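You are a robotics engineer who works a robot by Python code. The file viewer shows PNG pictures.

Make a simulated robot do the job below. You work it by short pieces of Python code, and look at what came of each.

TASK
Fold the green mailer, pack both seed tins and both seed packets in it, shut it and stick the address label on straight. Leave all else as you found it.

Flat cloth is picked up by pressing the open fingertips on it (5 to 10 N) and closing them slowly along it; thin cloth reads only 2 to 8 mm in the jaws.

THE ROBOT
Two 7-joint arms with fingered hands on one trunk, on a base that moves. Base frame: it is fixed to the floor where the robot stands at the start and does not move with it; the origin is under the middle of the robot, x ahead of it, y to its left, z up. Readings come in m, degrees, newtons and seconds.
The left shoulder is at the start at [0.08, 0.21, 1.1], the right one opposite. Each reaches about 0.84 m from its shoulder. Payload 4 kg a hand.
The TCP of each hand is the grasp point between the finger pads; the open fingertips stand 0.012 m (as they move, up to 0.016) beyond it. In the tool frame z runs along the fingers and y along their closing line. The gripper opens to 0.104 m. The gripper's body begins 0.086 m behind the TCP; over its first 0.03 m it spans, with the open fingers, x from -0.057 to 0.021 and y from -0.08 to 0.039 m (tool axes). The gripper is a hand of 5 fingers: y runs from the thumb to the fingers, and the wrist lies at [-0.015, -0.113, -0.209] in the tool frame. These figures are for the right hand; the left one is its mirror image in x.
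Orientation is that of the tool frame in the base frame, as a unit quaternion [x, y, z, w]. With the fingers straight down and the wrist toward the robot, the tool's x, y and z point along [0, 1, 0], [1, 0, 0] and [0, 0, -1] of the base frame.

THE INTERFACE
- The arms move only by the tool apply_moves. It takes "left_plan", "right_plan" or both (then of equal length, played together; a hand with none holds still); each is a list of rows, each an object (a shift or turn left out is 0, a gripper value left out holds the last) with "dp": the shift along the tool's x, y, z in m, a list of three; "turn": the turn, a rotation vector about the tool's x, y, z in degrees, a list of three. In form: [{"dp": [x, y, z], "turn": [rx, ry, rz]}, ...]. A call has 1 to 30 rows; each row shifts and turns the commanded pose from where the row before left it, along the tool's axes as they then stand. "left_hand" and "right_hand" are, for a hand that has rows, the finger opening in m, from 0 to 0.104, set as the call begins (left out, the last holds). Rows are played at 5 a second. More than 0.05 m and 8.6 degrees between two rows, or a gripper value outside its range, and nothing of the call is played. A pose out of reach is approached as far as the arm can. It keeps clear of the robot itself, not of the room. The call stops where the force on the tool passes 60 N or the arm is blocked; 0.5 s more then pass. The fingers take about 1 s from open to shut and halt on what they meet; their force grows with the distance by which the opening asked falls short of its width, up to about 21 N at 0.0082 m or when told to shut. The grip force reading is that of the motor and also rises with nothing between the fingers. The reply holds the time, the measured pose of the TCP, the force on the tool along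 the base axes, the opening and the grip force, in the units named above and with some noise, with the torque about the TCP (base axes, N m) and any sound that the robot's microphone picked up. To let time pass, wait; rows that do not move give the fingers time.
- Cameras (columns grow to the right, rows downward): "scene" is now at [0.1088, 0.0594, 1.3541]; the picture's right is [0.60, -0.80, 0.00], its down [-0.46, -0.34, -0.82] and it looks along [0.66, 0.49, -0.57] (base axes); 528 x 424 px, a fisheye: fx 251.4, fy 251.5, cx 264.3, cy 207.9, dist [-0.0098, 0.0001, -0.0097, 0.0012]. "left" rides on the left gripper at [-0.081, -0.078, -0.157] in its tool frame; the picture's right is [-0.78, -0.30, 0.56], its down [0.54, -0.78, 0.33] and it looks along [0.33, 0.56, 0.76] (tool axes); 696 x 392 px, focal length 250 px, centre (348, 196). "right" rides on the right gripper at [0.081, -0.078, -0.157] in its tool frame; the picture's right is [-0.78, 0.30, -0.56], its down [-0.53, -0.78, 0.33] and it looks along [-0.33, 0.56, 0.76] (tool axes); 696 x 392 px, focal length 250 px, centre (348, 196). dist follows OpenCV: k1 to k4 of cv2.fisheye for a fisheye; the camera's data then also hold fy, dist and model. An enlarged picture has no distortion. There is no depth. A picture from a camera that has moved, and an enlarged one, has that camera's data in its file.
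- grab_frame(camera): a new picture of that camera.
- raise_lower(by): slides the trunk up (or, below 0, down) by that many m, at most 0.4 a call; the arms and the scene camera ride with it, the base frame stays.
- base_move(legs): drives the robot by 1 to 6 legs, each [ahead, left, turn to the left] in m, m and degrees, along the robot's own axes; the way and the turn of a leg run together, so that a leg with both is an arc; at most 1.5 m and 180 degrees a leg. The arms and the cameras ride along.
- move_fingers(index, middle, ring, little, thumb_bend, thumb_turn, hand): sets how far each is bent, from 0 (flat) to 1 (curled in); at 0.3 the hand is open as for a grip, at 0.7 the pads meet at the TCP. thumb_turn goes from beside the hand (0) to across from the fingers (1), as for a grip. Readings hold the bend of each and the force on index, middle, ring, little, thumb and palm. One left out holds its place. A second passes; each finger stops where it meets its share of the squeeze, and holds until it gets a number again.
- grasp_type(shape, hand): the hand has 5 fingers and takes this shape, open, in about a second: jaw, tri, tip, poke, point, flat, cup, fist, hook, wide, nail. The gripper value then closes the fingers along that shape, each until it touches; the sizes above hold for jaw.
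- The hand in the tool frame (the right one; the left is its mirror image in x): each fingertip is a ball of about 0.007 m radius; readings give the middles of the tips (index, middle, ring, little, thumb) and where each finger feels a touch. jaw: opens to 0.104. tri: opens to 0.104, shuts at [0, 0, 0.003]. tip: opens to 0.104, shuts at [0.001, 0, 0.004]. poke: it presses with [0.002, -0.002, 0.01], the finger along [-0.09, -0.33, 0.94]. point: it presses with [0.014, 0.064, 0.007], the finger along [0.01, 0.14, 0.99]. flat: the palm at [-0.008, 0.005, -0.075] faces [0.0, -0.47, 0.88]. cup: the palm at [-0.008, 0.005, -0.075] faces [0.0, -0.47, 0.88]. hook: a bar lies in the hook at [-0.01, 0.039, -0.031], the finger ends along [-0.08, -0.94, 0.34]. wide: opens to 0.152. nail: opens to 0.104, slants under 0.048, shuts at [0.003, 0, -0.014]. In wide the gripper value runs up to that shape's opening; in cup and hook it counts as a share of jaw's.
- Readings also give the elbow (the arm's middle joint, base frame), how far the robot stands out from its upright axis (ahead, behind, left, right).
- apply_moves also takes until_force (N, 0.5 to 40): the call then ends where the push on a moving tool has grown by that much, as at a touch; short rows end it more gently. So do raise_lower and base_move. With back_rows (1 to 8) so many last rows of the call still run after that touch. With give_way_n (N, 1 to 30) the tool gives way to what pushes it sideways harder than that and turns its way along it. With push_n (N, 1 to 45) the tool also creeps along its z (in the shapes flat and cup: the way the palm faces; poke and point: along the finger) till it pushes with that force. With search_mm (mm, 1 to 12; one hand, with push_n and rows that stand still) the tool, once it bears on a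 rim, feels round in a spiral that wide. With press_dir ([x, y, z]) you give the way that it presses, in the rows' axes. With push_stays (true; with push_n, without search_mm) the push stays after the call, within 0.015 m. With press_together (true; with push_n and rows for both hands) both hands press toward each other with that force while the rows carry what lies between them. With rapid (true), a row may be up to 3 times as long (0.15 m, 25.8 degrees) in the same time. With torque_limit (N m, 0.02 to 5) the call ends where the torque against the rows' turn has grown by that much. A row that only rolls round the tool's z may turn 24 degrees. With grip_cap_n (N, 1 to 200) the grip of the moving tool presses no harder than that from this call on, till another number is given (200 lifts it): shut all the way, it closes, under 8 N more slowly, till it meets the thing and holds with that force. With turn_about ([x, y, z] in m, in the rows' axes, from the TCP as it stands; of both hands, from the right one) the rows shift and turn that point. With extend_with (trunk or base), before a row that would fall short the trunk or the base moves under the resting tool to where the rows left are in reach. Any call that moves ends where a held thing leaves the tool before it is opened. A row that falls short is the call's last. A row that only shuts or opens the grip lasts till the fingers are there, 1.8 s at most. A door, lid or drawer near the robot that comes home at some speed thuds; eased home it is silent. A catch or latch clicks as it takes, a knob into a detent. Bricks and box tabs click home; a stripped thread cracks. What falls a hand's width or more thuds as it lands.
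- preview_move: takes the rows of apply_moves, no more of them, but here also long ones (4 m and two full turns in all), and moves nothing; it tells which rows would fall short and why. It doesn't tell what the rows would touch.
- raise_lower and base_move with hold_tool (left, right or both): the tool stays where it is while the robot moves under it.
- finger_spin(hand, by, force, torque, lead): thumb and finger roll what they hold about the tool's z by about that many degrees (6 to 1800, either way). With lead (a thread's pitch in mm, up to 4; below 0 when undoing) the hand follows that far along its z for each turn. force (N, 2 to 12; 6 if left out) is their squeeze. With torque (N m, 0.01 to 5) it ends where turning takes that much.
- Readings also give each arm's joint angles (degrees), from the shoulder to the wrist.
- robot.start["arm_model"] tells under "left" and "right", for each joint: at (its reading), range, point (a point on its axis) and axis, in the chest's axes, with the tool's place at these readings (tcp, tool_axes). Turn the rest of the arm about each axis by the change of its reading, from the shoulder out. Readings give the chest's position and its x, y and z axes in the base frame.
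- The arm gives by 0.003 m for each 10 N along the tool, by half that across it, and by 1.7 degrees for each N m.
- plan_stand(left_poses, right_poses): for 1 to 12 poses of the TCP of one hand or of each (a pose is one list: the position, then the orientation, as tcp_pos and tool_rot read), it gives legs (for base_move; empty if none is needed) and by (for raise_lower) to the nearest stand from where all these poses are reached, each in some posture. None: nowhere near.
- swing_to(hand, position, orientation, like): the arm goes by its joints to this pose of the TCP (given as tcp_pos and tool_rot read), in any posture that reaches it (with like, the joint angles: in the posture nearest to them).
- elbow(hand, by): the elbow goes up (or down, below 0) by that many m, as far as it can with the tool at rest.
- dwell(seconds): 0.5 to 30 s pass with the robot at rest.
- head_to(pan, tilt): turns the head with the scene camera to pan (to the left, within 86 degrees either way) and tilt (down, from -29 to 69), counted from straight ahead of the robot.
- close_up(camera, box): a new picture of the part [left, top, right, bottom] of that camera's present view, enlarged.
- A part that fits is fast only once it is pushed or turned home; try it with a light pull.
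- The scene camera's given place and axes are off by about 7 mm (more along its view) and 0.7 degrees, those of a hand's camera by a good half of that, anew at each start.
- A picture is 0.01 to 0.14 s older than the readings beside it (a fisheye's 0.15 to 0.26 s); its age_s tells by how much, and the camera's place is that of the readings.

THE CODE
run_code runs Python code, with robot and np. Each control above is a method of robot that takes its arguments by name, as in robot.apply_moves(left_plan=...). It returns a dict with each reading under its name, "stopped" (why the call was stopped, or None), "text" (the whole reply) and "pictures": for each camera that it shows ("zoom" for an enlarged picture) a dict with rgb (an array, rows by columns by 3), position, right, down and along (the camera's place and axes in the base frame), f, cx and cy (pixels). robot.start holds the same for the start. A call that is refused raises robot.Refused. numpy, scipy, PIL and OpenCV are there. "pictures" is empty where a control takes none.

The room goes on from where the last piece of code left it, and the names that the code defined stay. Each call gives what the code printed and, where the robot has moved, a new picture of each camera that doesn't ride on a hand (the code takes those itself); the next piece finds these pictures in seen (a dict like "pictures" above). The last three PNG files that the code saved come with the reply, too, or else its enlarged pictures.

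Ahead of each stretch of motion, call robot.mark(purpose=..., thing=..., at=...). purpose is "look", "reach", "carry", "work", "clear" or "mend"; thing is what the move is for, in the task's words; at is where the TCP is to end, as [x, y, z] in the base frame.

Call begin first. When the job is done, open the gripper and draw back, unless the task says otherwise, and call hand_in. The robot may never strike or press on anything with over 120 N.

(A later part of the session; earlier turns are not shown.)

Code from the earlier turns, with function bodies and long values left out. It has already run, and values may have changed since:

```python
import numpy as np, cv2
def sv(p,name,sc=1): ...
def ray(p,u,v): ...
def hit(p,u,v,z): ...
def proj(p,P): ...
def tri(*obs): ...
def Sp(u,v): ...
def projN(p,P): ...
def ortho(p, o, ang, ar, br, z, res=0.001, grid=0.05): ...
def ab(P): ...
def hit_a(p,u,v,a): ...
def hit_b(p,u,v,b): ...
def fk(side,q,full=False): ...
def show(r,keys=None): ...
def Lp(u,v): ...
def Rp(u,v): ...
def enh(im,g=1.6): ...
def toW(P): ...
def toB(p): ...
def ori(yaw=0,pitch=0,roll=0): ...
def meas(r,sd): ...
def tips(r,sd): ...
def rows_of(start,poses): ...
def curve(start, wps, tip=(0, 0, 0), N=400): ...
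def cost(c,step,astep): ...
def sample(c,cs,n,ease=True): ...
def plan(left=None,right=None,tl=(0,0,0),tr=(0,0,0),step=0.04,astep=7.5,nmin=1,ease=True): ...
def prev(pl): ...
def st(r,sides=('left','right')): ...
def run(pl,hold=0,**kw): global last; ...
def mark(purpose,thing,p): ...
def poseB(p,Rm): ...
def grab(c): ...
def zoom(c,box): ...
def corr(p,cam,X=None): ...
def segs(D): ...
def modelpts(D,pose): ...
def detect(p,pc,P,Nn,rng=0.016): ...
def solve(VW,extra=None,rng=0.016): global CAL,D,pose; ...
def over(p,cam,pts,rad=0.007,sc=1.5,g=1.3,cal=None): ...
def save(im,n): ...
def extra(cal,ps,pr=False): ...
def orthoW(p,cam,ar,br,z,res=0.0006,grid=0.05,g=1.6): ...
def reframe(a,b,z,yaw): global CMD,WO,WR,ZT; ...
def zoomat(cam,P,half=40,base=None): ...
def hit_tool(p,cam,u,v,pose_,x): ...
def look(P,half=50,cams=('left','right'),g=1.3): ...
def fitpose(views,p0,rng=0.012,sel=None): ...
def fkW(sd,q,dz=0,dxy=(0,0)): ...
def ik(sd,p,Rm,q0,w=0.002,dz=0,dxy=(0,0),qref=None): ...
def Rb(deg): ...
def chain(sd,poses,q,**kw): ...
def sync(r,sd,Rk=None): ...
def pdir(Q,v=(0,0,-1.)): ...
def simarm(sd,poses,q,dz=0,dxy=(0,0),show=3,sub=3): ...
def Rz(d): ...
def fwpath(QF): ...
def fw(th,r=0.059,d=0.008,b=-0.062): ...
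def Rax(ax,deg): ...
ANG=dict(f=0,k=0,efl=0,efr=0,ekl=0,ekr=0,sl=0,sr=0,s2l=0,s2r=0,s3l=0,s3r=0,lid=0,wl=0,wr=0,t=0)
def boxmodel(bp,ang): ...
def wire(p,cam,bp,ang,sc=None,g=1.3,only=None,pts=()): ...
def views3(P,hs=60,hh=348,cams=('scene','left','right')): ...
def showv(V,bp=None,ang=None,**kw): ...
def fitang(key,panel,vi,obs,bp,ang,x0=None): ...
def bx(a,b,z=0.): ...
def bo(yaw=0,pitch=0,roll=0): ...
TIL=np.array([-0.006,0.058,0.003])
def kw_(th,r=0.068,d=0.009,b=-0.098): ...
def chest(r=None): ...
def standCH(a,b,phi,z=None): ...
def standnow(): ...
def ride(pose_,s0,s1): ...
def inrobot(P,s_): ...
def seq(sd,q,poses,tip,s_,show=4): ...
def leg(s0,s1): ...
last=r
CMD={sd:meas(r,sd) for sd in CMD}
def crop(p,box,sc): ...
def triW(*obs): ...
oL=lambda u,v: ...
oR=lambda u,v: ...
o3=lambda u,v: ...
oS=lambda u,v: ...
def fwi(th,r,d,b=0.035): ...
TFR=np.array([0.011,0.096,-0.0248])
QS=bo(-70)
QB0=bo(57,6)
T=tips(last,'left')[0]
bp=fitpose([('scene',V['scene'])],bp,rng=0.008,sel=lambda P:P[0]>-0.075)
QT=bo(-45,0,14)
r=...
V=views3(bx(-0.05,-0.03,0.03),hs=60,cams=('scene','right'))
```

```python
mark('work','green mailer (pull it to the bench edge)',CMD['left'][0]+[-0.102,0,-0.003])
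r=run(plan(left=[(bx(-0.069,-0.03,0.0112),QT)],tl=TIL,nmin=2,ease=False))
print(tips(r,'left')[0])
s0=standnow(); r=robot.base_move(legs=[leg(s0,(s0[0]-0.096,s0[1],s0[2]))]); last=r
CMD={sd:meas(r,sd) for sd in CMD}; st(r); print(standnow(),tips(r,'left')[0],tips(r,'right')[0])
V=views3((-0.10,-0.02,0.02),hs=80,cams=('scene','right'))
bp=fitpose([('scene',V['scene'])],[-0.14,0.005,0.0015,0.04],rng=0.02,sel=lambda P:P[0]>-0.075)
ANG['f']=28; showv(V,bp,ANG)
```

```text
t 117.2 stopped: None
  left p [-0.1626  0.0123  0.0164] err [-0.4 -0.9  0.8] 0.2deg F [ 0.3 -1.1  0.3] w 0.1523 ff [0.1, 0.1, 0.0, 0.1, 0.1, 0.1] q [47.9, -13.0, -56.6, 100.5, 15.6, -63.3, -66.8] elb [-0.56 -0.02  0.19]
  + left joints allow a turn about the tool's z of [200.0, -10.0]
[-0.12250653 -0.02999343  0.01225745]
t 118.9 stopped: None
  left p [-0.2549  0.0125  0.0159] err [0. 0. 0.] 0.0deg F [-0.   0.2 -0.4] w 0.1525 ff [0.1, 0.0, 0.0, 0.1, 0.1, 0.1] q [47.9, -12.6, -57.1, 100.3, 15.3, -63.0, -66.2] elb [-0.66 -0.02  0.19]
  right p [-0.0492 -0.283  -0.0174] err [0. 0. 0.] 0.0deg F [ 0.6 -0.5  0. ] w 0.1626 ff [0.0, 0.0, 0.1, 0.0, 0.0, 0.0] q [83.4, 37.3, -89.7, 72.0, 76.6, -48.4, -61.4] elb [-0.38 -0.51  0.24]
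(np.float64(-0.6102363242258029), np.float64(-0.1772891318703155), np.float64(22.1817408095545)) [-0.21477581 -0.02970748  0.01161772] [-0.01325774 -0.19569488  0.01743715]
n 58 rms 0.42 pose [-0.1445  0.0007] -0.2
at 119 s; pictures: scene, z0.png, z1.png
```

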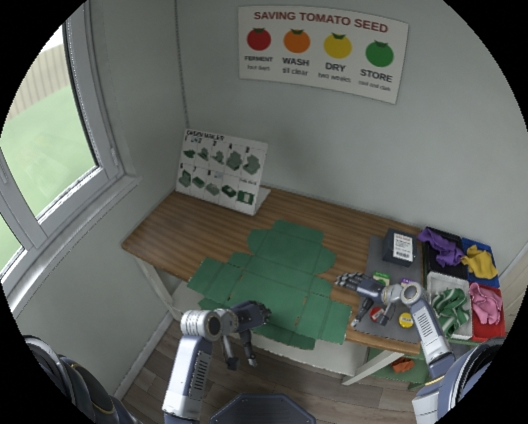

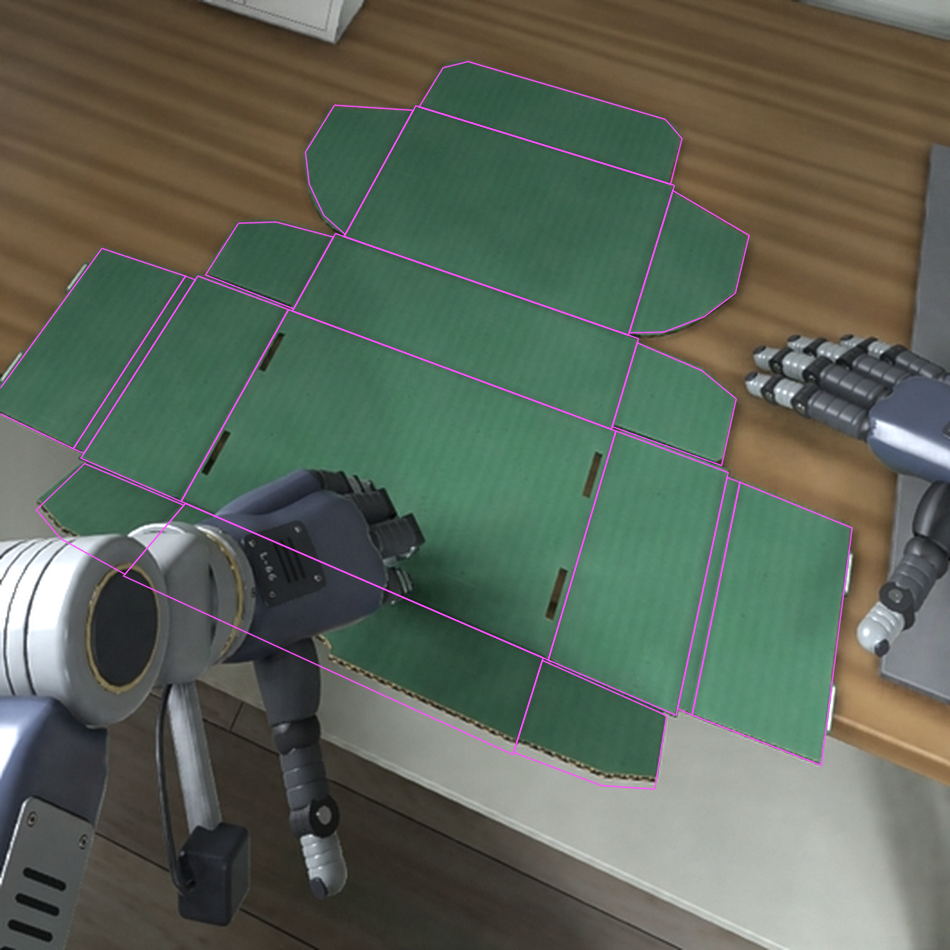

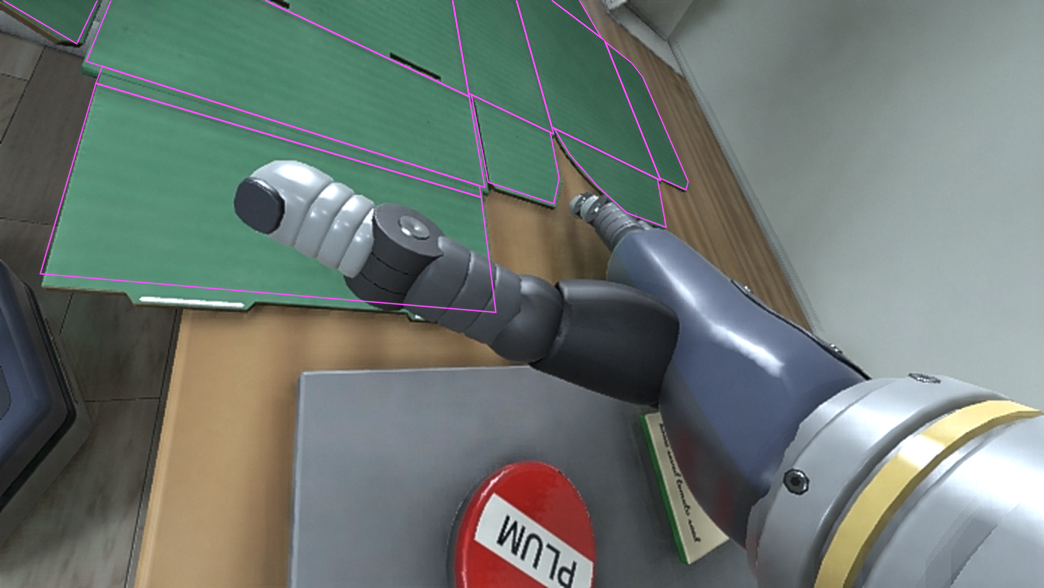

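```python
CMD['left']=(CMD['left'][0],CMD['left'][1]); QT=CMD['left'][1]
mark('work','green mailer (tip it over the bench edge)',np.array([-0.212,-0.03,0.0])-QT@TIL)
r=run(plan(left=[((-0.2125,-0.03,0.008),QT),((-0.2125,-0.03,-0.0005),QT)],tl=TIL,step=0.002,ease=False),hold=2)
print(tips(r,'left').round(4))
def tilted(bp,t,ae=-0.186):
    o=np.array([ae,bp[1],0])+Rb(t)@np.array([bp[0]-ae,0,0.0015]); return np.array([o[0],o[1],o[2],bp[3],t])
V=views3((-0.08,-0.04,0.02),hs=80,cams=('scene','right')); showv(V,tilted(bp,12),dict(ANG,k=-6))
```

```text
t 121.2 stopped: None
  left p [-0.2532  0.0129  0.0063] err [-0.6  0.7  2.4] 0.7deg F [-3.5 -0.1  6.3] w 0.1506 ff [0.1, 7.8, 0.0, 0.0, 0.0, 0.0] q [47.6, -12.7, -56.2, 98.3, 16.8, -60.7, -67.9] elb [-0.66 -0.02  0.19]
  + left_mean force [-2.44, -0.26, 7.55]
  + left_touch [None, [0.007, 0.061, 0.0112], None, None, None]
  + right_mean force [0.27, -0.04, 0.16]
  + left joints allow a turn about the tool's z of [200.0, -10.0]
[[-0.216  -0.0265  0.0015]
 [-0.2013 -0.018   0.0072]
 [-0.1911 -0.0069  0.0129]
 [-0.1857  0.0046  0.0351]
 [-0.3669 -0.0548  0.0623]]
at 122 s; pictures: scene, z0.png, z1.png
```

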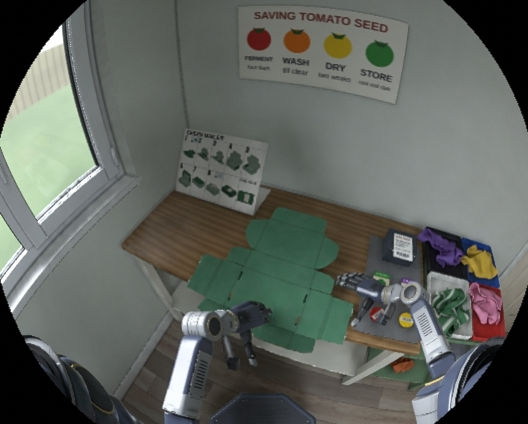

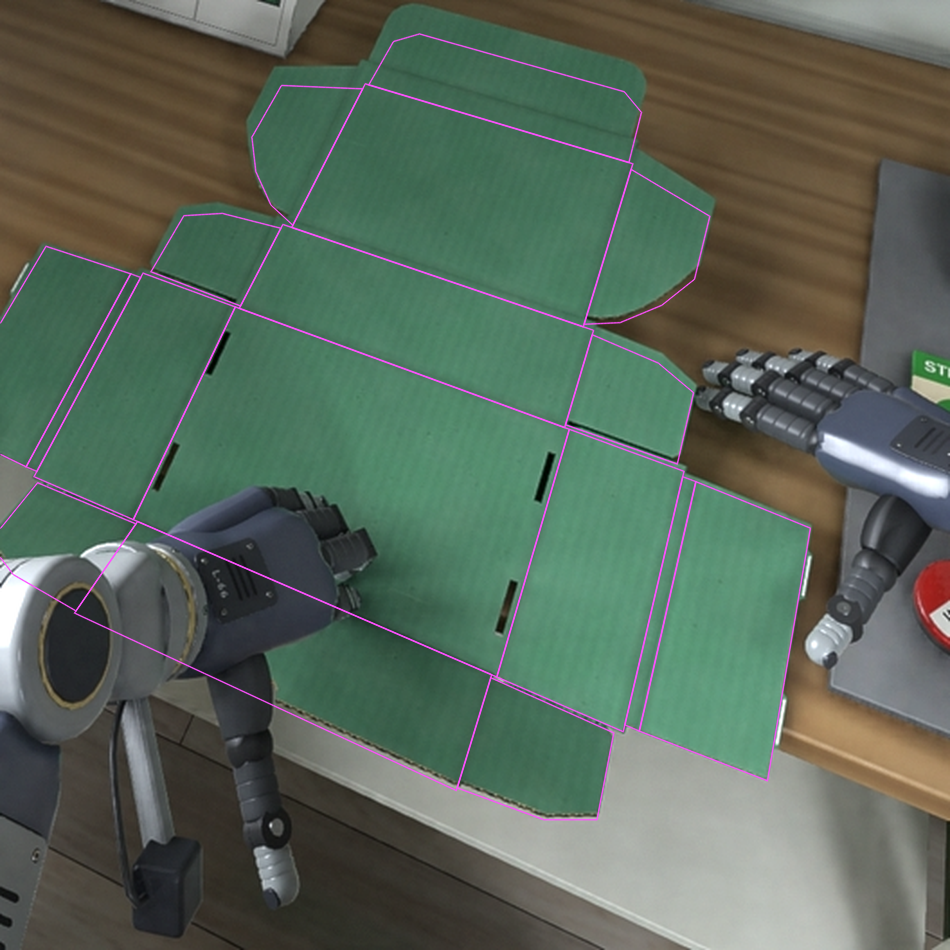

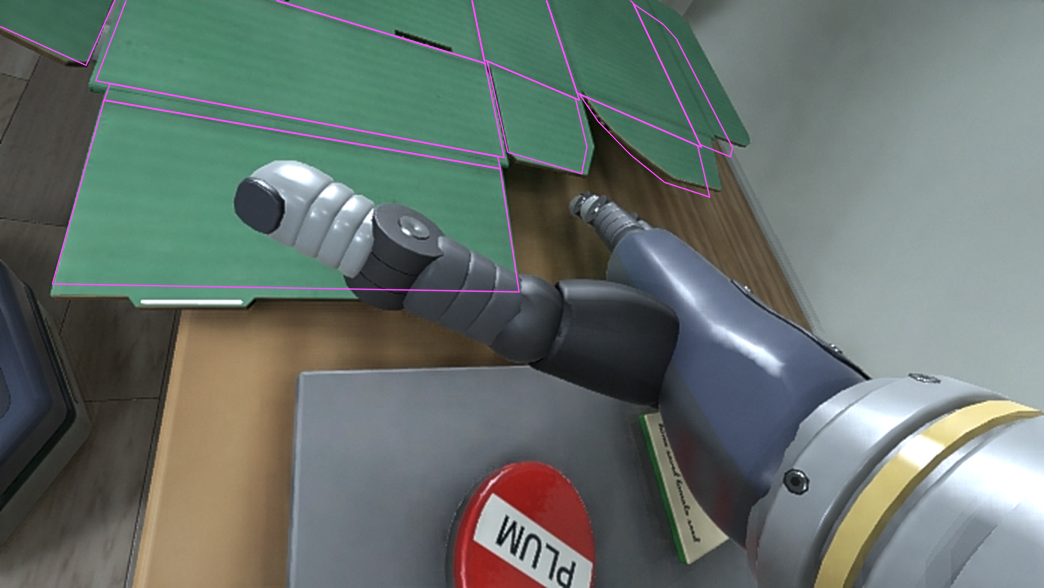

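```python
QB1=ori(76,15); QB0=CMD['right'][1]
mark('reach','green mailer, back wall',np.array([-0.016,-0.098,0.0115])-QB1@TFR)
pl=plan(left=[(CMD['left'][0]+[-0.001,0,-0.0032],QT)],right=[((-0.018,-0.193,0.0135),ori(70,15))],tr=TFR,nmin=4,ease=False)
r=run(pl,hold=1)
print(tips(r,'right').round(4))
V=views3((-0.08,-0.04,0.02),hs=80,cams=('scene','right')); showv(V,tilted(bp,21),dict(ANG,k=-1))
```

```text
t 123.6 stopped: None
  left p [-0.2528  0.0124  0.0064] err [0.9 0.2 5.7] 1.5deg F [-1.   0.4 10.7] w 0.152 ff [0.1, 10.2, 0.0, 0.1, 0.0, 0.0] q [47.4, -13.3, -55.4, 98.3, 17.1, -59.9, -69.0] elb [-0.66 -0.02  0.19]
  right p [-0.0383 -0.277  -0.0338] err [-1.1  0.9  1.5] 0.3deg F [ 0.2 -0.1  0.3] w 0.1626 ff [0.0, 0.0, 0.0, 0.0, 0.0, 0.0] q [75.0, 36.1, -79.1, 56.1, 95.9, -55.2, -91.0] elb [-0.36 -0.49  0.23]
  + left_touch [None, [0.0144, 0.061, 0.0131], None, None, None]
  + left joints allow a turn about the tool's z of [200.0, -10.0]
  + right joints allow a turn about the tool's z of [240.0, -100.0]
[[-0.0204 -0.1911  0.0155]
 [ 0.0056 -0.1897  0.0123]
 [ 0.023  -0.2052  0.0156]
 [ 0.0325 -0.2352  0.0224]
 [-0.1611 -0.2971  0.0377]]
at 124 s; pictures: scene, z0.png, z1.png
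```

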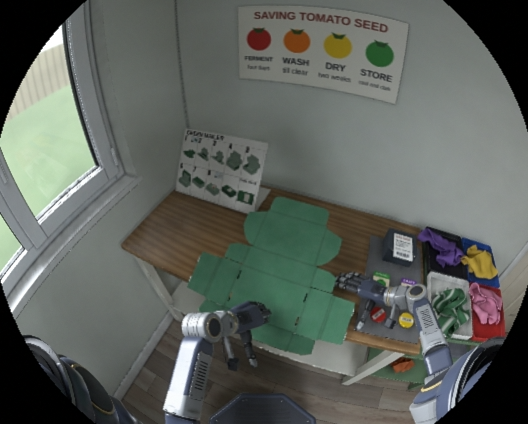

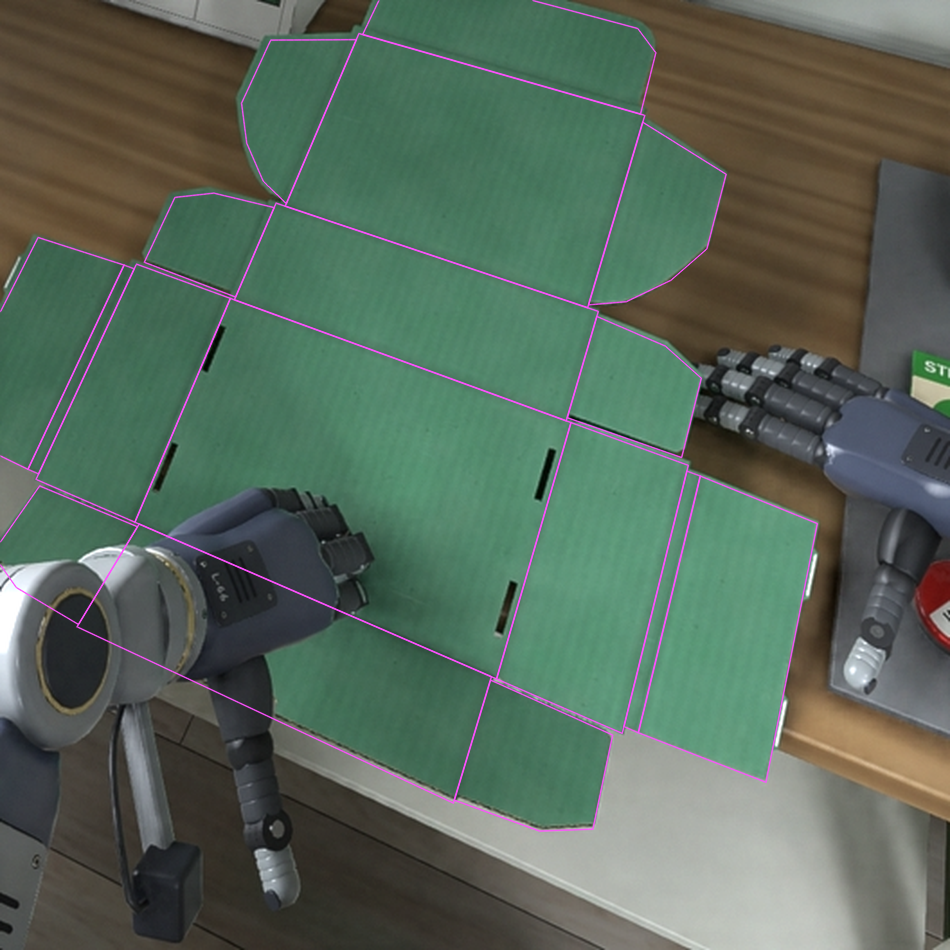

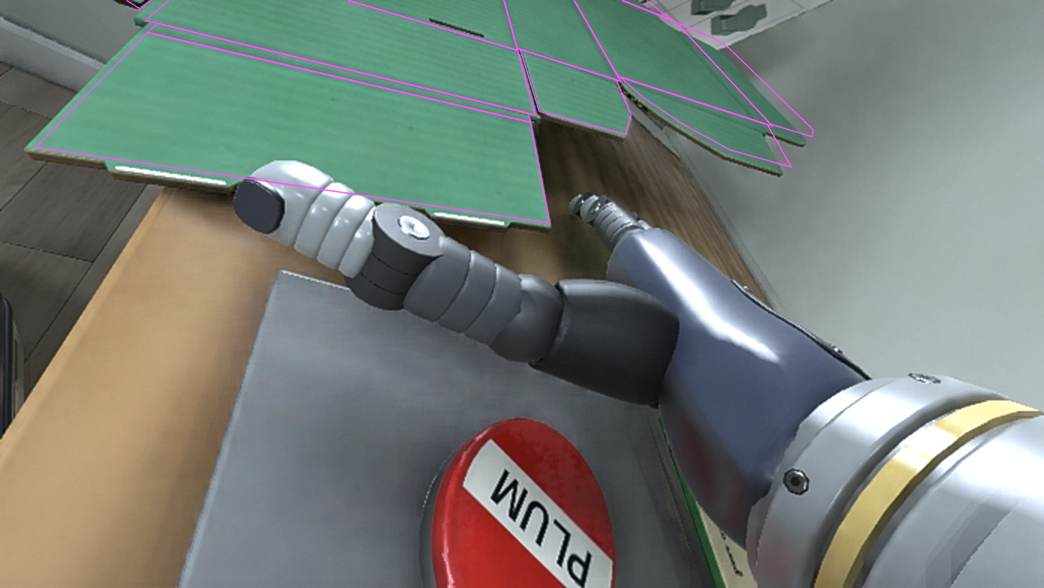

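```python
mR=meas(last,'right'); sS=lambda u,v:('scene',V['scene'],u/1.8-.5,v/1.8-.5); sR=lambda u,v:('right',V['right'],u/1.5-.5,v/1.5-.5)
TH={}
for k,o in dict(tip=[sS(862,670),sR(280,200)],IP=[sS(877,632),sR(400,255)],MCP=[sS(886,588),sR(522,320)],CMC=[sS(910,520),sR(665,345)],iMCP=[sS(835,452),sR(645,262)]).items():
    P,e=triW(*o); TH[k]=mR[1].T@(P-mR[0]); print(k,P.round(3),TH[k].round(3),e)
for Q,tp in ((ori(80,9),(0.008,-0.096,0.013)),(ori(82,7),(0.012,-0.096,0.013))):
    print('--')
    for k,t in TH.items():
        P=np.array(tp)+Q@(t-TFR); print(k,P.round(3),'above panel %.3f'%(P[2]-(P[0]+0.186)*np.tan(np.radians(21))))
```

```text
tip [-0.16  -0.297  0.038] [ 0.107 -0.039 -0.085] [2.6 2.6]
IP [-0.136 -0.302  0.039] [ 0.083 -0.036 -0.085] [1.7 1.7]
MCP [-0.102 -0.307  0.034] [ 0.05  -0.03  -0.079] [2.3 2.3]
CMC [-0.066 -0.314  0.053] [ 0.013 -0.02  -0.096] [3.9 3.9]
iMCP [-0.039 -0.269  0.048] [ 0.003  0.028 -0.077] [0.4 0.4]
--
tip [-0.111 -0.22   0.052] above panel 0.023
IP [-0.087 -0.221  0.052] above panel 0.014
MCP [-0.053 -0.221  0.047] above panel -0.004
CMC [-0.016 -0.22   0.065] above panel -0.001
iMCP [ 0.003 -0.171  0.054] above panel -0.018
--
tip [-0.103 -0.223  0.057] above panel 0.025
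IP [-0.078 -0.223  0.057] above panel 0.016
MCP [-0.045 -0.221  0.051] above panel -0.003
CMC [-0.007 -0.219  0.069] above panel 0.000
iMCP [ 0.01  -0.17   0.057] above panel -0.018
at 124 s; pictures: none, as the robot has not moved
```

```python
QB1=ori(82,7)
mark('reach','green mailer, back wall',np.array([0.012,-0.096,0.013])-QB1@TFR)
r=run(plan(right=[((0.004,-0.172,0.014),ori(77,9)),((0.011,-0.135,0.0135),QB1),((0.011,-0.094,0.0135),QB1)],tr=TFR,step=0.015))
print(tips(r,'right').round(4),r['left_contact_force'])
V=views3((-0.08,-0.04,0.02),hs=80,cams=('scene','right')); showv(V,tilted(bp,21),dict(ANG,k=-1))
```

```text
t 126.2 stopped: None
  right p [ 0.0084 -0.187  -0.0227] err [-0.6 -0.1  0.1] 0.3deg F [-0.6  0.2  0.5] w 0.1627 ff [0.0, 0.0, 0.0, 0.1, 0.1, 0.0] q [44.7, 47.9, -74.2, 41.2, 98.6, -54.5, -85.4] elb [-0.26 -0.44  0.27]
  + left_touch [None, [0.0148, 0.0602, 0.013], None, None, None]
  + right joints allow a turn about the tool's z of [30.0, -30.0]
[[ 0.0098 -0.0934  0.0143]
 [ 0.0348 -0.0873  0.0096]
 [ 0.0551 -0.0985  0.0139]
 [ 0.0707 -0.1248  0.0241]
 [-0.1059 -0.2212  0.057 ]] [-2.6, -1.0, 10.9]
at 126 s; pictures: scene, z0.png, z1.png
```

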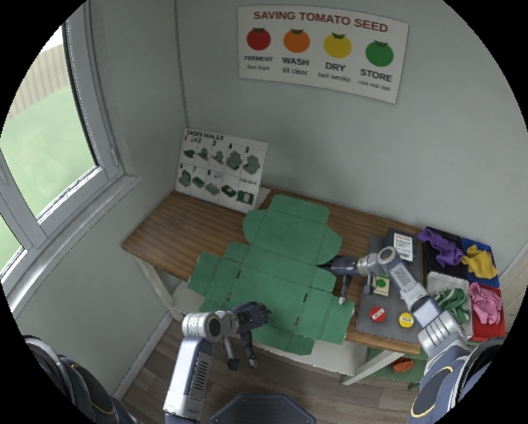

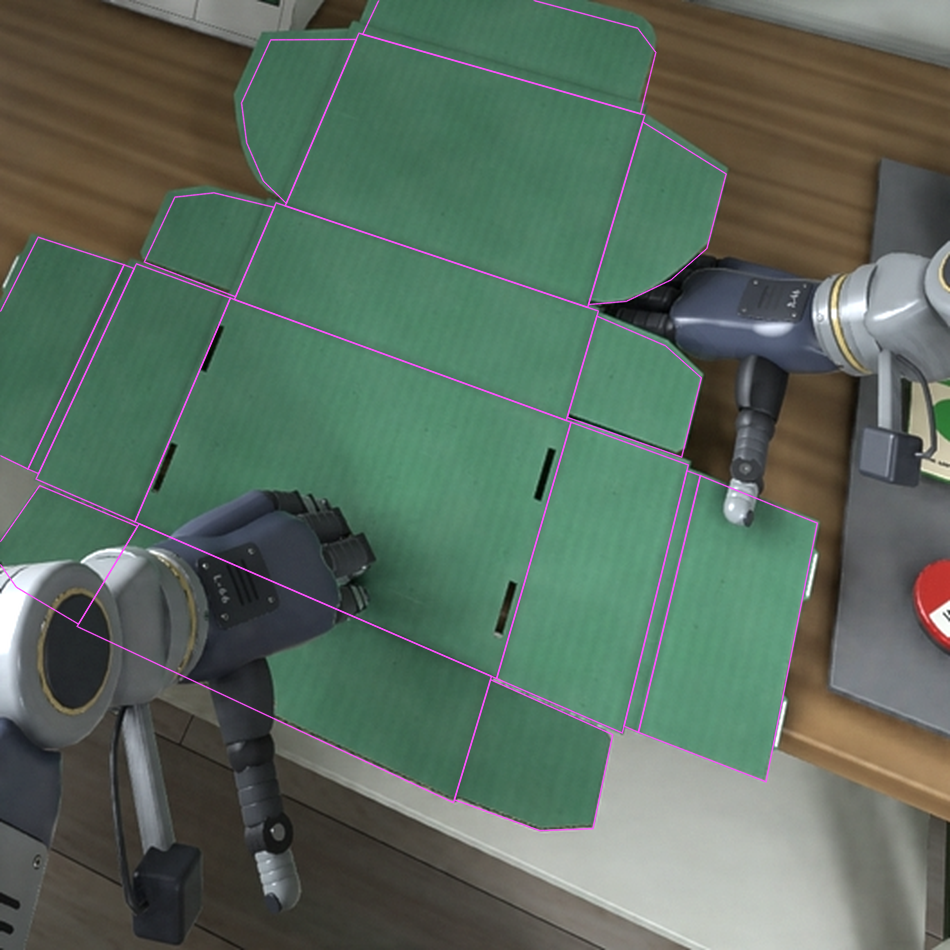

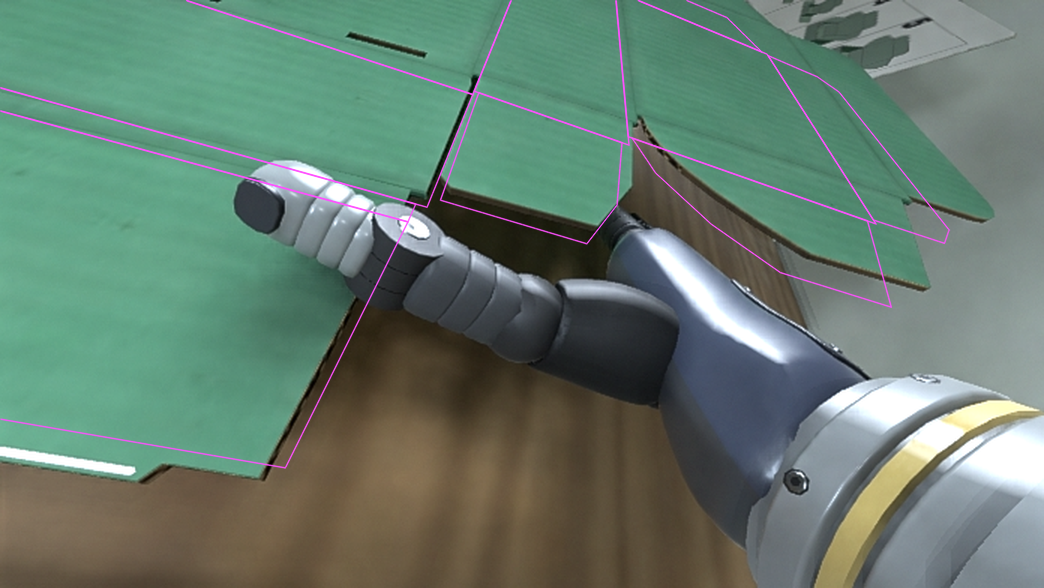

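```python
s1=standnow(); sync(last,'left',QT)
CMD['left']=(CMD['left'][0],QT)
for yw,pt in ((-22,22),(-28,24),(-35,24)):
    QK=bo(yw,pt); print(yw,pt)
    hl=bx(0.012,-0.02,0)
    seq('left',last['left_joint angles'],[((-0.209,-0.03,0.016),QT),((-0.17,-0.025,0.035),bo(-35,12,6)),(hl+[0,0,0.03],QK),(hl+[0,0,0.01],QK)],TIL,s1,show=10)
    for nm,t in dict(mid=(0.0117,0.0587,0.0039),ring=(0.0276,0.06,0),lit=(0.044,0.057,-0.019),lPIP=(0.044,0.04,-0.049),lMCP=(0.044,0.024,-0.078),mPIP=(0.011,0.056,-0.036),rPIP=(0.028,0.054,-0.039),flange=(0.015,-0.068,-0.15),wrist=(0.015,-0.113,-0.209),cam=(-0.081,-0.078,-0.157),thumb=(-0.108,-0.04,-0.086),palm=(0.008,0.005,-0.075)).items():
        P=hl+[0,0,0.008]+QK@(np.array(t)-TIL); Pb=P-[bp[0],bp[1],0]; print('   ',nm,Pb.round(3),'gap135 %.3f'%((0.0745-Pb[0]-Pb[2])/1.414))
```

```text
-22 22
   [ 51.  -3. -61.  81.  49. -38. -64.] e0.000 elb(robot) [0.05 0.2  0.18] wr [0.35 0.15 0.14]
    mid [ 0.02  -0.004  0.007] gap135 0.034
    ring [0.025 0.011 0.012] gap135 0.027
    lit [0.022 0.03  0.028] gap135 0.017
    lPIP [-0.003  0.04   0.049] gap135 0.020
    lMCP [-0.026  0.05   0.07 ] gap135 0.022
    mPIP [0.003 0.002 0.043] gap135 0.020
    rPIP [0.007 0.019 0.045] gap135 0.016
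    flange [-0.141  0.065  0.103] gap135 0.080
    wrist [-0.2    0.089  0.141] gap135 0.095
    cam [-0.189 -0.019  0.105] gap135 0.112
    thumb [-0.142 -0.068  0.054] gap135 0.115
    palm [-0.055  0.023  0.06 ] gap135 0.049
-28 24
   [ 50.   3. -62.  77.  62. -41. -73.] e0.000 elb(robot) [0.07 0.22 0.18] wr [0.36 0.17 0.13]
    mid [ 0.021 -0.005  0.007] gap135 0.032
    ring [0.028 0.009 0.012] gap135 0.024
    lit [0.027 0.029 0.028] gap135 0.014
    lPIP [0.002 0.042 0.048] gap135 0.017
    lMCP [-0.021  0.054  0.068] gap135 0.019
    mPIP [0.004 0.003 0.043] gap135 0.019
    rPIP [0.01  0.02  0.045] gap135 0.014
    flange [-0.134  0.082  0.097] gap135 0.079
    wrist [-0.192  0.113  0.132] gap135 0.095
    cam [-0.19   0.003  0.099] gap135 0.117
    thumb [-0.147 -0.051  0.049] gap135 0.122
    palm [-0.052  0.03   0.058] gap135 0.049
-35 24
   [ 46.  11. -62.  72.  71. -44. -77.] e0.000 elb(robot) [0.1  0.25 0.18] wr [0.39 0.18 0.13]
    mid [ 0.023 -0.006  0.007] gap135 0.031
    ring [0.032 0.007 0.012] gap135 0.022
    lit [0.033 0.026 0.028] gap135 0.010
    lPIP [0.01  0.042 0.048] gap135 0.012
    lMCP [-0.012  0.058  0.068] gap135 0.013
    mPIP [0.007 0.004 0.043] gap135 0.017
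    rPIP [0.015 0.02  0.045] gap135 0.011
    flange [-0.121  0.099  0.097] gap135 0.070
    wrist [-0.174  0.137  0.132] gap135 0.082
    cam [-0.186  0.028  0.099] gap135 0.114
    thumb [-0.15  -0.031  0.049] gap135 0.124
    palm [-0.045  0.038  0.058] gap135 0.044
at 126 s; pictures: none, as the robot has not moved
```

```python
QK=bo(-26,23); hl=bx(0.012,-0.02,0)
mark('reach','green mailer floor (hold it down)',hl+[0,0,0.008]-QK@TIL)
r=run(plan(left=[((-0.212,-0.03,0.008),QT),((-0.206,-0.03,0.02),QT),((-0.17,-0.025,0.037),bo(-35,12,6)),(hl+[0,0,0.036],QK)],tl=TIL,step=0.010))
V=views3((-0.08,-0.04,0.02),hs=80,cams=('scene','right')); showv(V,tilted(bp,12),dict(ANG,k=0)); print(tips(r,'left').round(3),r['right_finger forces'])
```

```text
t 128.9 stopped: None
  left p [-0.1823  0.0107  0.0146] err [-3.4  0.5 -1.5] 0.2deg F [ 0.5 -0.  -0.1] w 0.1522 ff [0.0, 0.0, 0.0, 0.1, 0.0, 0.1] q [50.6, -2.3, -58.6, 85.2, 50.8, -44.9, -66.1] elb [-0.63  0.03  0.17]
  + right_touch [None, None, [-0.0312, 0.0638, -0.0665], None, None]
  + left joints allow a turn about the tool's z of [250.0, -80.0]
[[-0.136 -0.019  0.034]
 [-0.127 -0.005  0.034]
 [-0.121  0.01   0.037]
 [-0.122  0.03   0.053]
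 [-0.293 -0.055  0.078]] [0.0, 0.1, 0.4, 0.0, 0.0, 0.1]
at 129 s; pictures: scene, z0.png, z1.png
```

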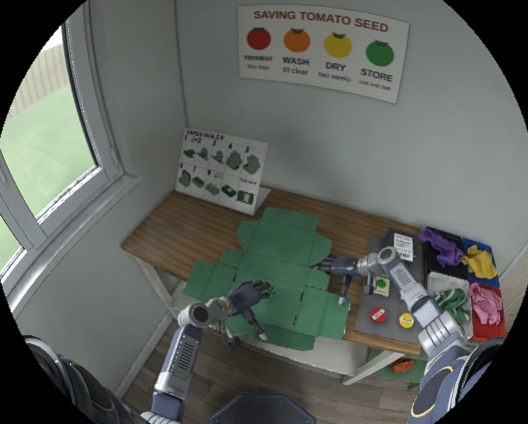

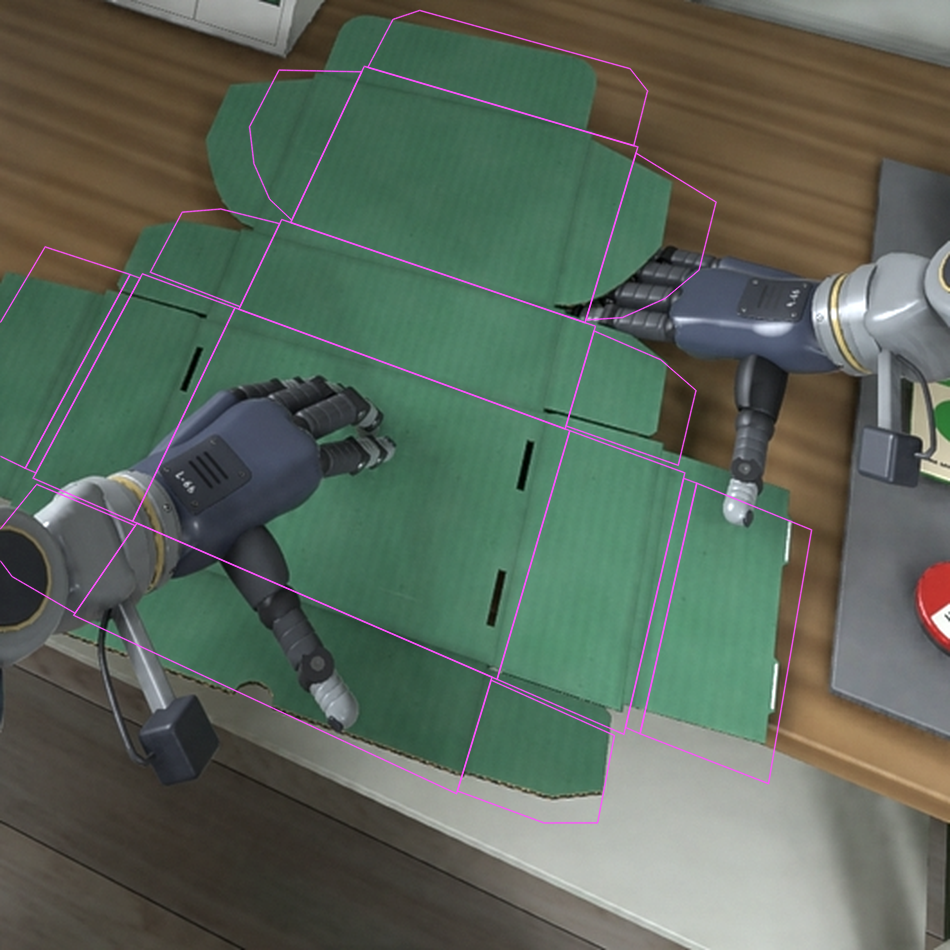

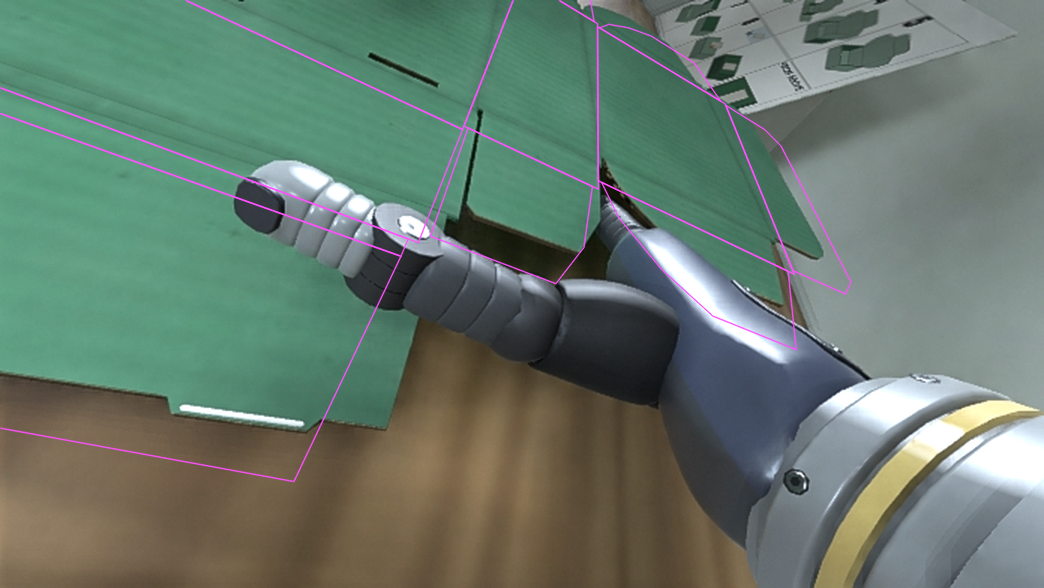

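```python
CMD['left']=(meas(last,'left')[0],QK)
hl=np.array([-0.128,-0.012,0])
mark('work','green mailer floor (hold it down)',hl+[0,0,0.008]-QK@TIL)
r=run(plan(left=[(hl+[0,0,0.024],QK),(hl+[0,0,0.009],QK)],tl=TIL,step=0.005,ease=False))
r=run({'left':[CMD['left']]*5},push_n=20,press_dir=pdir(QK),push_stays=True); sync(r,'left',QK); st(r,['right'])
print(tips(r,'left').round(3),tips(r,'right').round(3))
V=views3((-0.08,-0.0,0.02),hs=85,cams=('scene','right'))
bp=fitpose([('scene',V['scene'])],[-0.137,0.01,0.0015,0.06],rng=0.016,sel=lambda P:abs(P[0])<0.075)
showv(V,bp,dict(ANG,k=20))
```

```text
t 130.8 stopped: None
  left p [-0.1723  0.0179 -0.0069] err [2.  0.4 4. ] 0.9deg F [0.  0.6 6.6] w 0.1521 ff [0.2, 6.7, 0.1, 0.0, 0.0, 0.0] q [48.9, 1.6, -59.6, 78.6, 58.3, -40.0, -70.7] elb [-0.63  0.05  0.18]
  + left_touch [None, [0.0153, 0.0641, 0.0107], None, None, None]
  + right_touch [None, [-0.0089, 0.0768, -0.0612], None, None, None]
  + left joints allow a turn about the tool's z of [190.0, -80.0]
t 132.4 stopped: None
  left p [-0.1741  0.0177 -0.0154] err [0. 0. 0.] 0.0deg F [-0.   0.2 13.8] w 0.1518 ff [3.7, 10.3, 0.0, 0.0, 0.4, 0.0] q [48.7, 1.8, -59.4, 76.0, 62.3, -38.4, -74.9] elb [-0.63  0.05  0.17]
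  + left_mean force [1.06, 0.5, 11.51]
  + left_still pressing with 20
  + left_touch [[-0.0067, 0.0572, 0.0068], [0.0099, 0.0636, 0.0096], None, None, [-0.1015, -0.0393, -0.0796]]
  + right_mean force [0.59, -1.19, -3.81]
  + right_touch [None, [-0.0112, 0.078, -0.056], None, None, None]
  + left joints allow a turn about the tool's z of [180.0, -90.0]
t 132.4 stopped: None
  right p [ 0.0087 -0.187  -0.0254] err [-0.3 -0.1 -2.6] 0.4deg F [-0.3 -2.3 -2.6] w 0.1635 ff [0.1, 3.4, 0.0, 0.0, 0.0, 0.0] q [44.7, 47.9, -74.5, 41.3, 98.3, -54.3, -85.1] elb [-0.25 -0.44  0.27]
  + left_mean force [1.06, 0.5, 11.51]
  + left_still pressing with 20
  + left_touch [[-0.0067, 0.0572, 0.0068], [0.0099, 0.0636, 0.0096], None, None, [-0.1015, -0.0393, -0.0796]]
  + right_mean force [0.59, -1.19, -3.81]
  + right_touch [None, [-0.0112, 0.078, -0.056], None, None, None]
  + left joints allow a turn about the tool's z of [180.0, -90.0]
[[-0.128 -0.012  0.008]
 [-0.118  0.002  0.007]
 [-0.113  0.018  0.009]
 [-0.115  0.038  0.024]
 [-0.285 -0.049  0.047]] [[ 0.01  -0.091  0.013]
 [ 0.035 -0.083  0.011]
 [ 0.055 -0.096  0.01 ]
 [ 0.071 -0.124  0.021]
 [-0.105 -0.221  0.055]]
n 12 rms 0.22 pose [-0.1494  0.0127] 5.06
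at 132 s; pictures: scene, z0.png, z1.png
```

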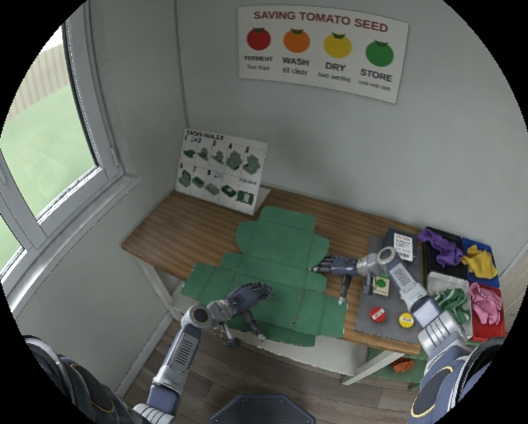

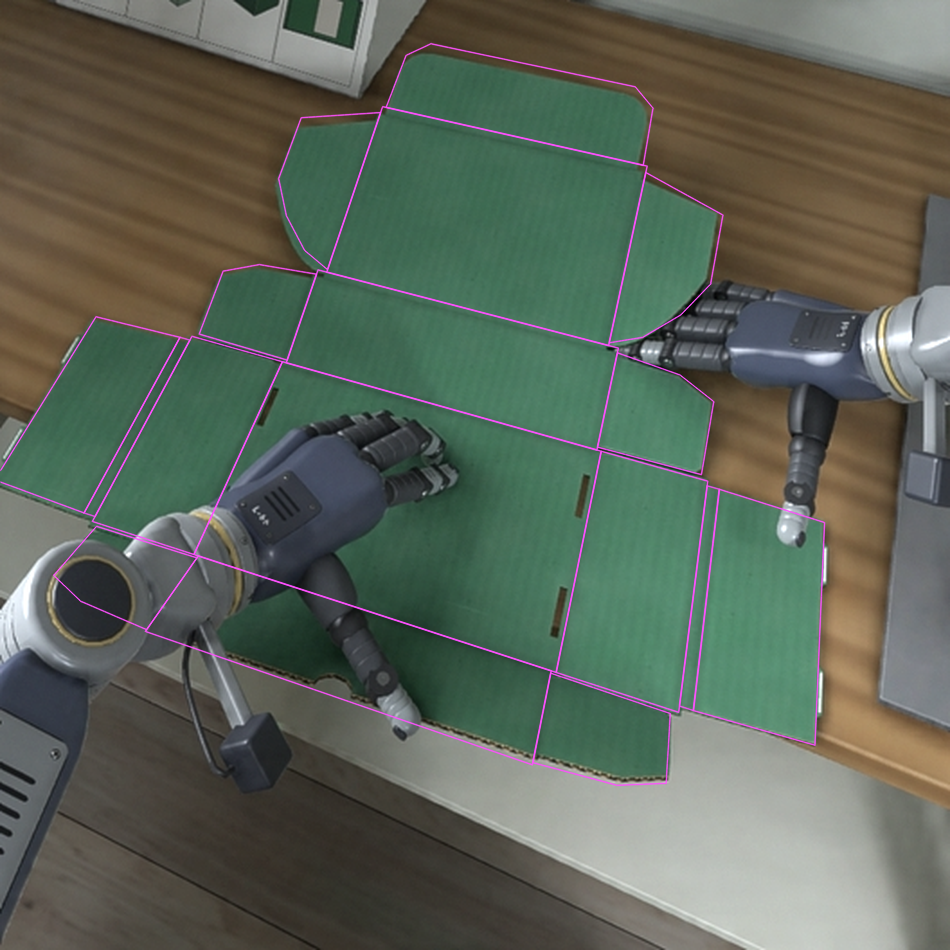

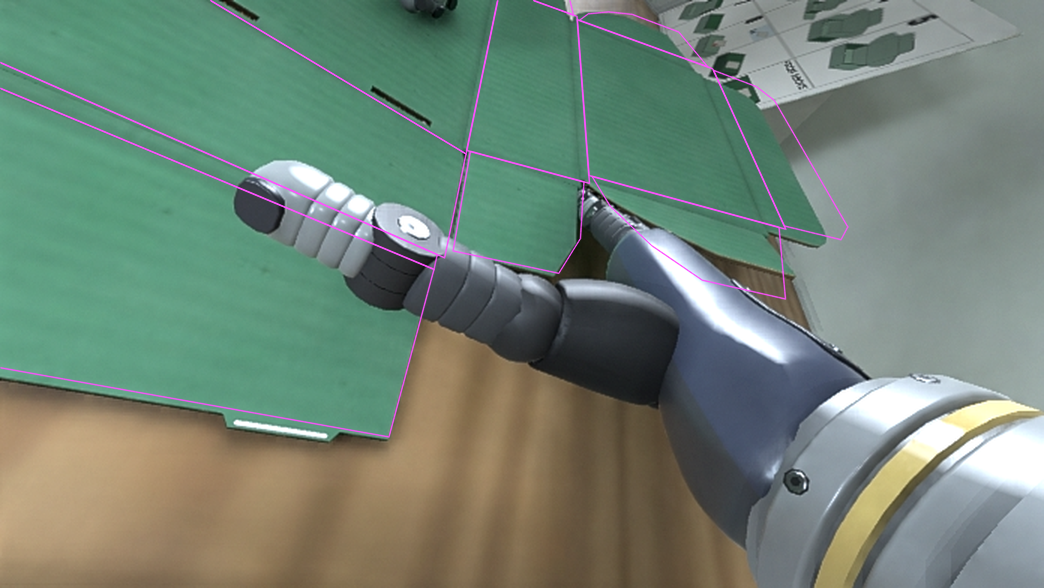

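```python
s1=standnow()
wp=[(kw_(27,0.086,0.017,-0.116),bo(78,7)),(kw_(45,0.094,0.014,-0.114),bo(81,7)),(kw_(68,0.094,0.011,-0.108),bo(85,7)),(kw_(90,0.092,0.009,-0.096),bo(89,7))]
print(wp[0][0],tips(last,'right')[0])
seq('right',last['right_joint angles'],wp+[(kw_(112,0.088,0.009,-0.094),bo(90,7)),(kw_(134,0.088,0.009,-0.094),bo(90,7))],TFR,s1,show=2)
mark('work','green mailer, back wall',kw_(134,0.088,0.009,-0.094)-bo(90,7)@TFR)
r=run(plan(right=wp,tr=TFR,step=0.012),hold=1); print(r['left_contact_force'],r['left_finger forces'])
V=views3(bx(0.03,0,0.08),hs=85,cams=('scene','right','left'))
bp=fitpose([('scene',V['scene'])],bp,rng=0.012,sel=lambda P:abs(P[0])<0.075)
showv(V,bp,dict(ANG,k=90))
```

```text
[ 0.01910658 -0.08879207  0.02489607] [ 0.01000661 -0.09059783  0.01295065]
   [ 45.  53. -75.  45.  99. -60. -82.] e0.000 elb(robot) [ 0.24 -0.39  0.29] wr [ 0.53 -0.37  0.22]
   [ 54.  51. -81.  65.  94. -64. -75.] e0.000 elb(robot) [ 0.21 -0.41  0.28] wr [ 0.49 -0.34  0.25]
   [ 63.  45. -88.  75.  88. -61. -73.] e0.000 elb(robot) [ 0.16 -0.41  0.26] wr [ 0.45 -0.32  0.23]
t 133.2 stopped: stopped in row 2 (left hand): the held thing left the tool; the commanded pose is now the measured one
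  right p [ 0.0084 -0.187  -0.0258] err [0. 0. 0.] 0.0deg F [-0.2 -1.1 -0.8] w 0.1635 ff [3.2, 1.7, 0.0, 0.0, 0.0, 0.1] q [44.6, 47.9, -74.3, 41.0, 98.3, -54.4, -85.0] elb [-0.25 -0.44  0.27]
  + left_still pressing with 20
  + left_touch [[-0.0062, 0.057, 0.007], [0.0099, 0.064, 0.0103], None, None, [-0.1011, -0.0416, -0.0794]]
  + right_touch [[0.0088, 0.0917, -0.0402], [-0.0111, 0.1038, -0.0121], None, None, None]
  + right joints allow a turn about the tool's z of [30.0, -30.0]
  + stopped in row 2 (left hand) the held thing left the tool; the commanded pose is now the measured one
[-1.1, 0.6, 17.7] [3.8, 12.3, 0.1, 0.1, 0.6, 0.0]
n 19 rms 0.21 pose [-0.1502  0.0127] 5.7
at 134 s; pictures: scene, z0.png, z1.png, z2.png
```

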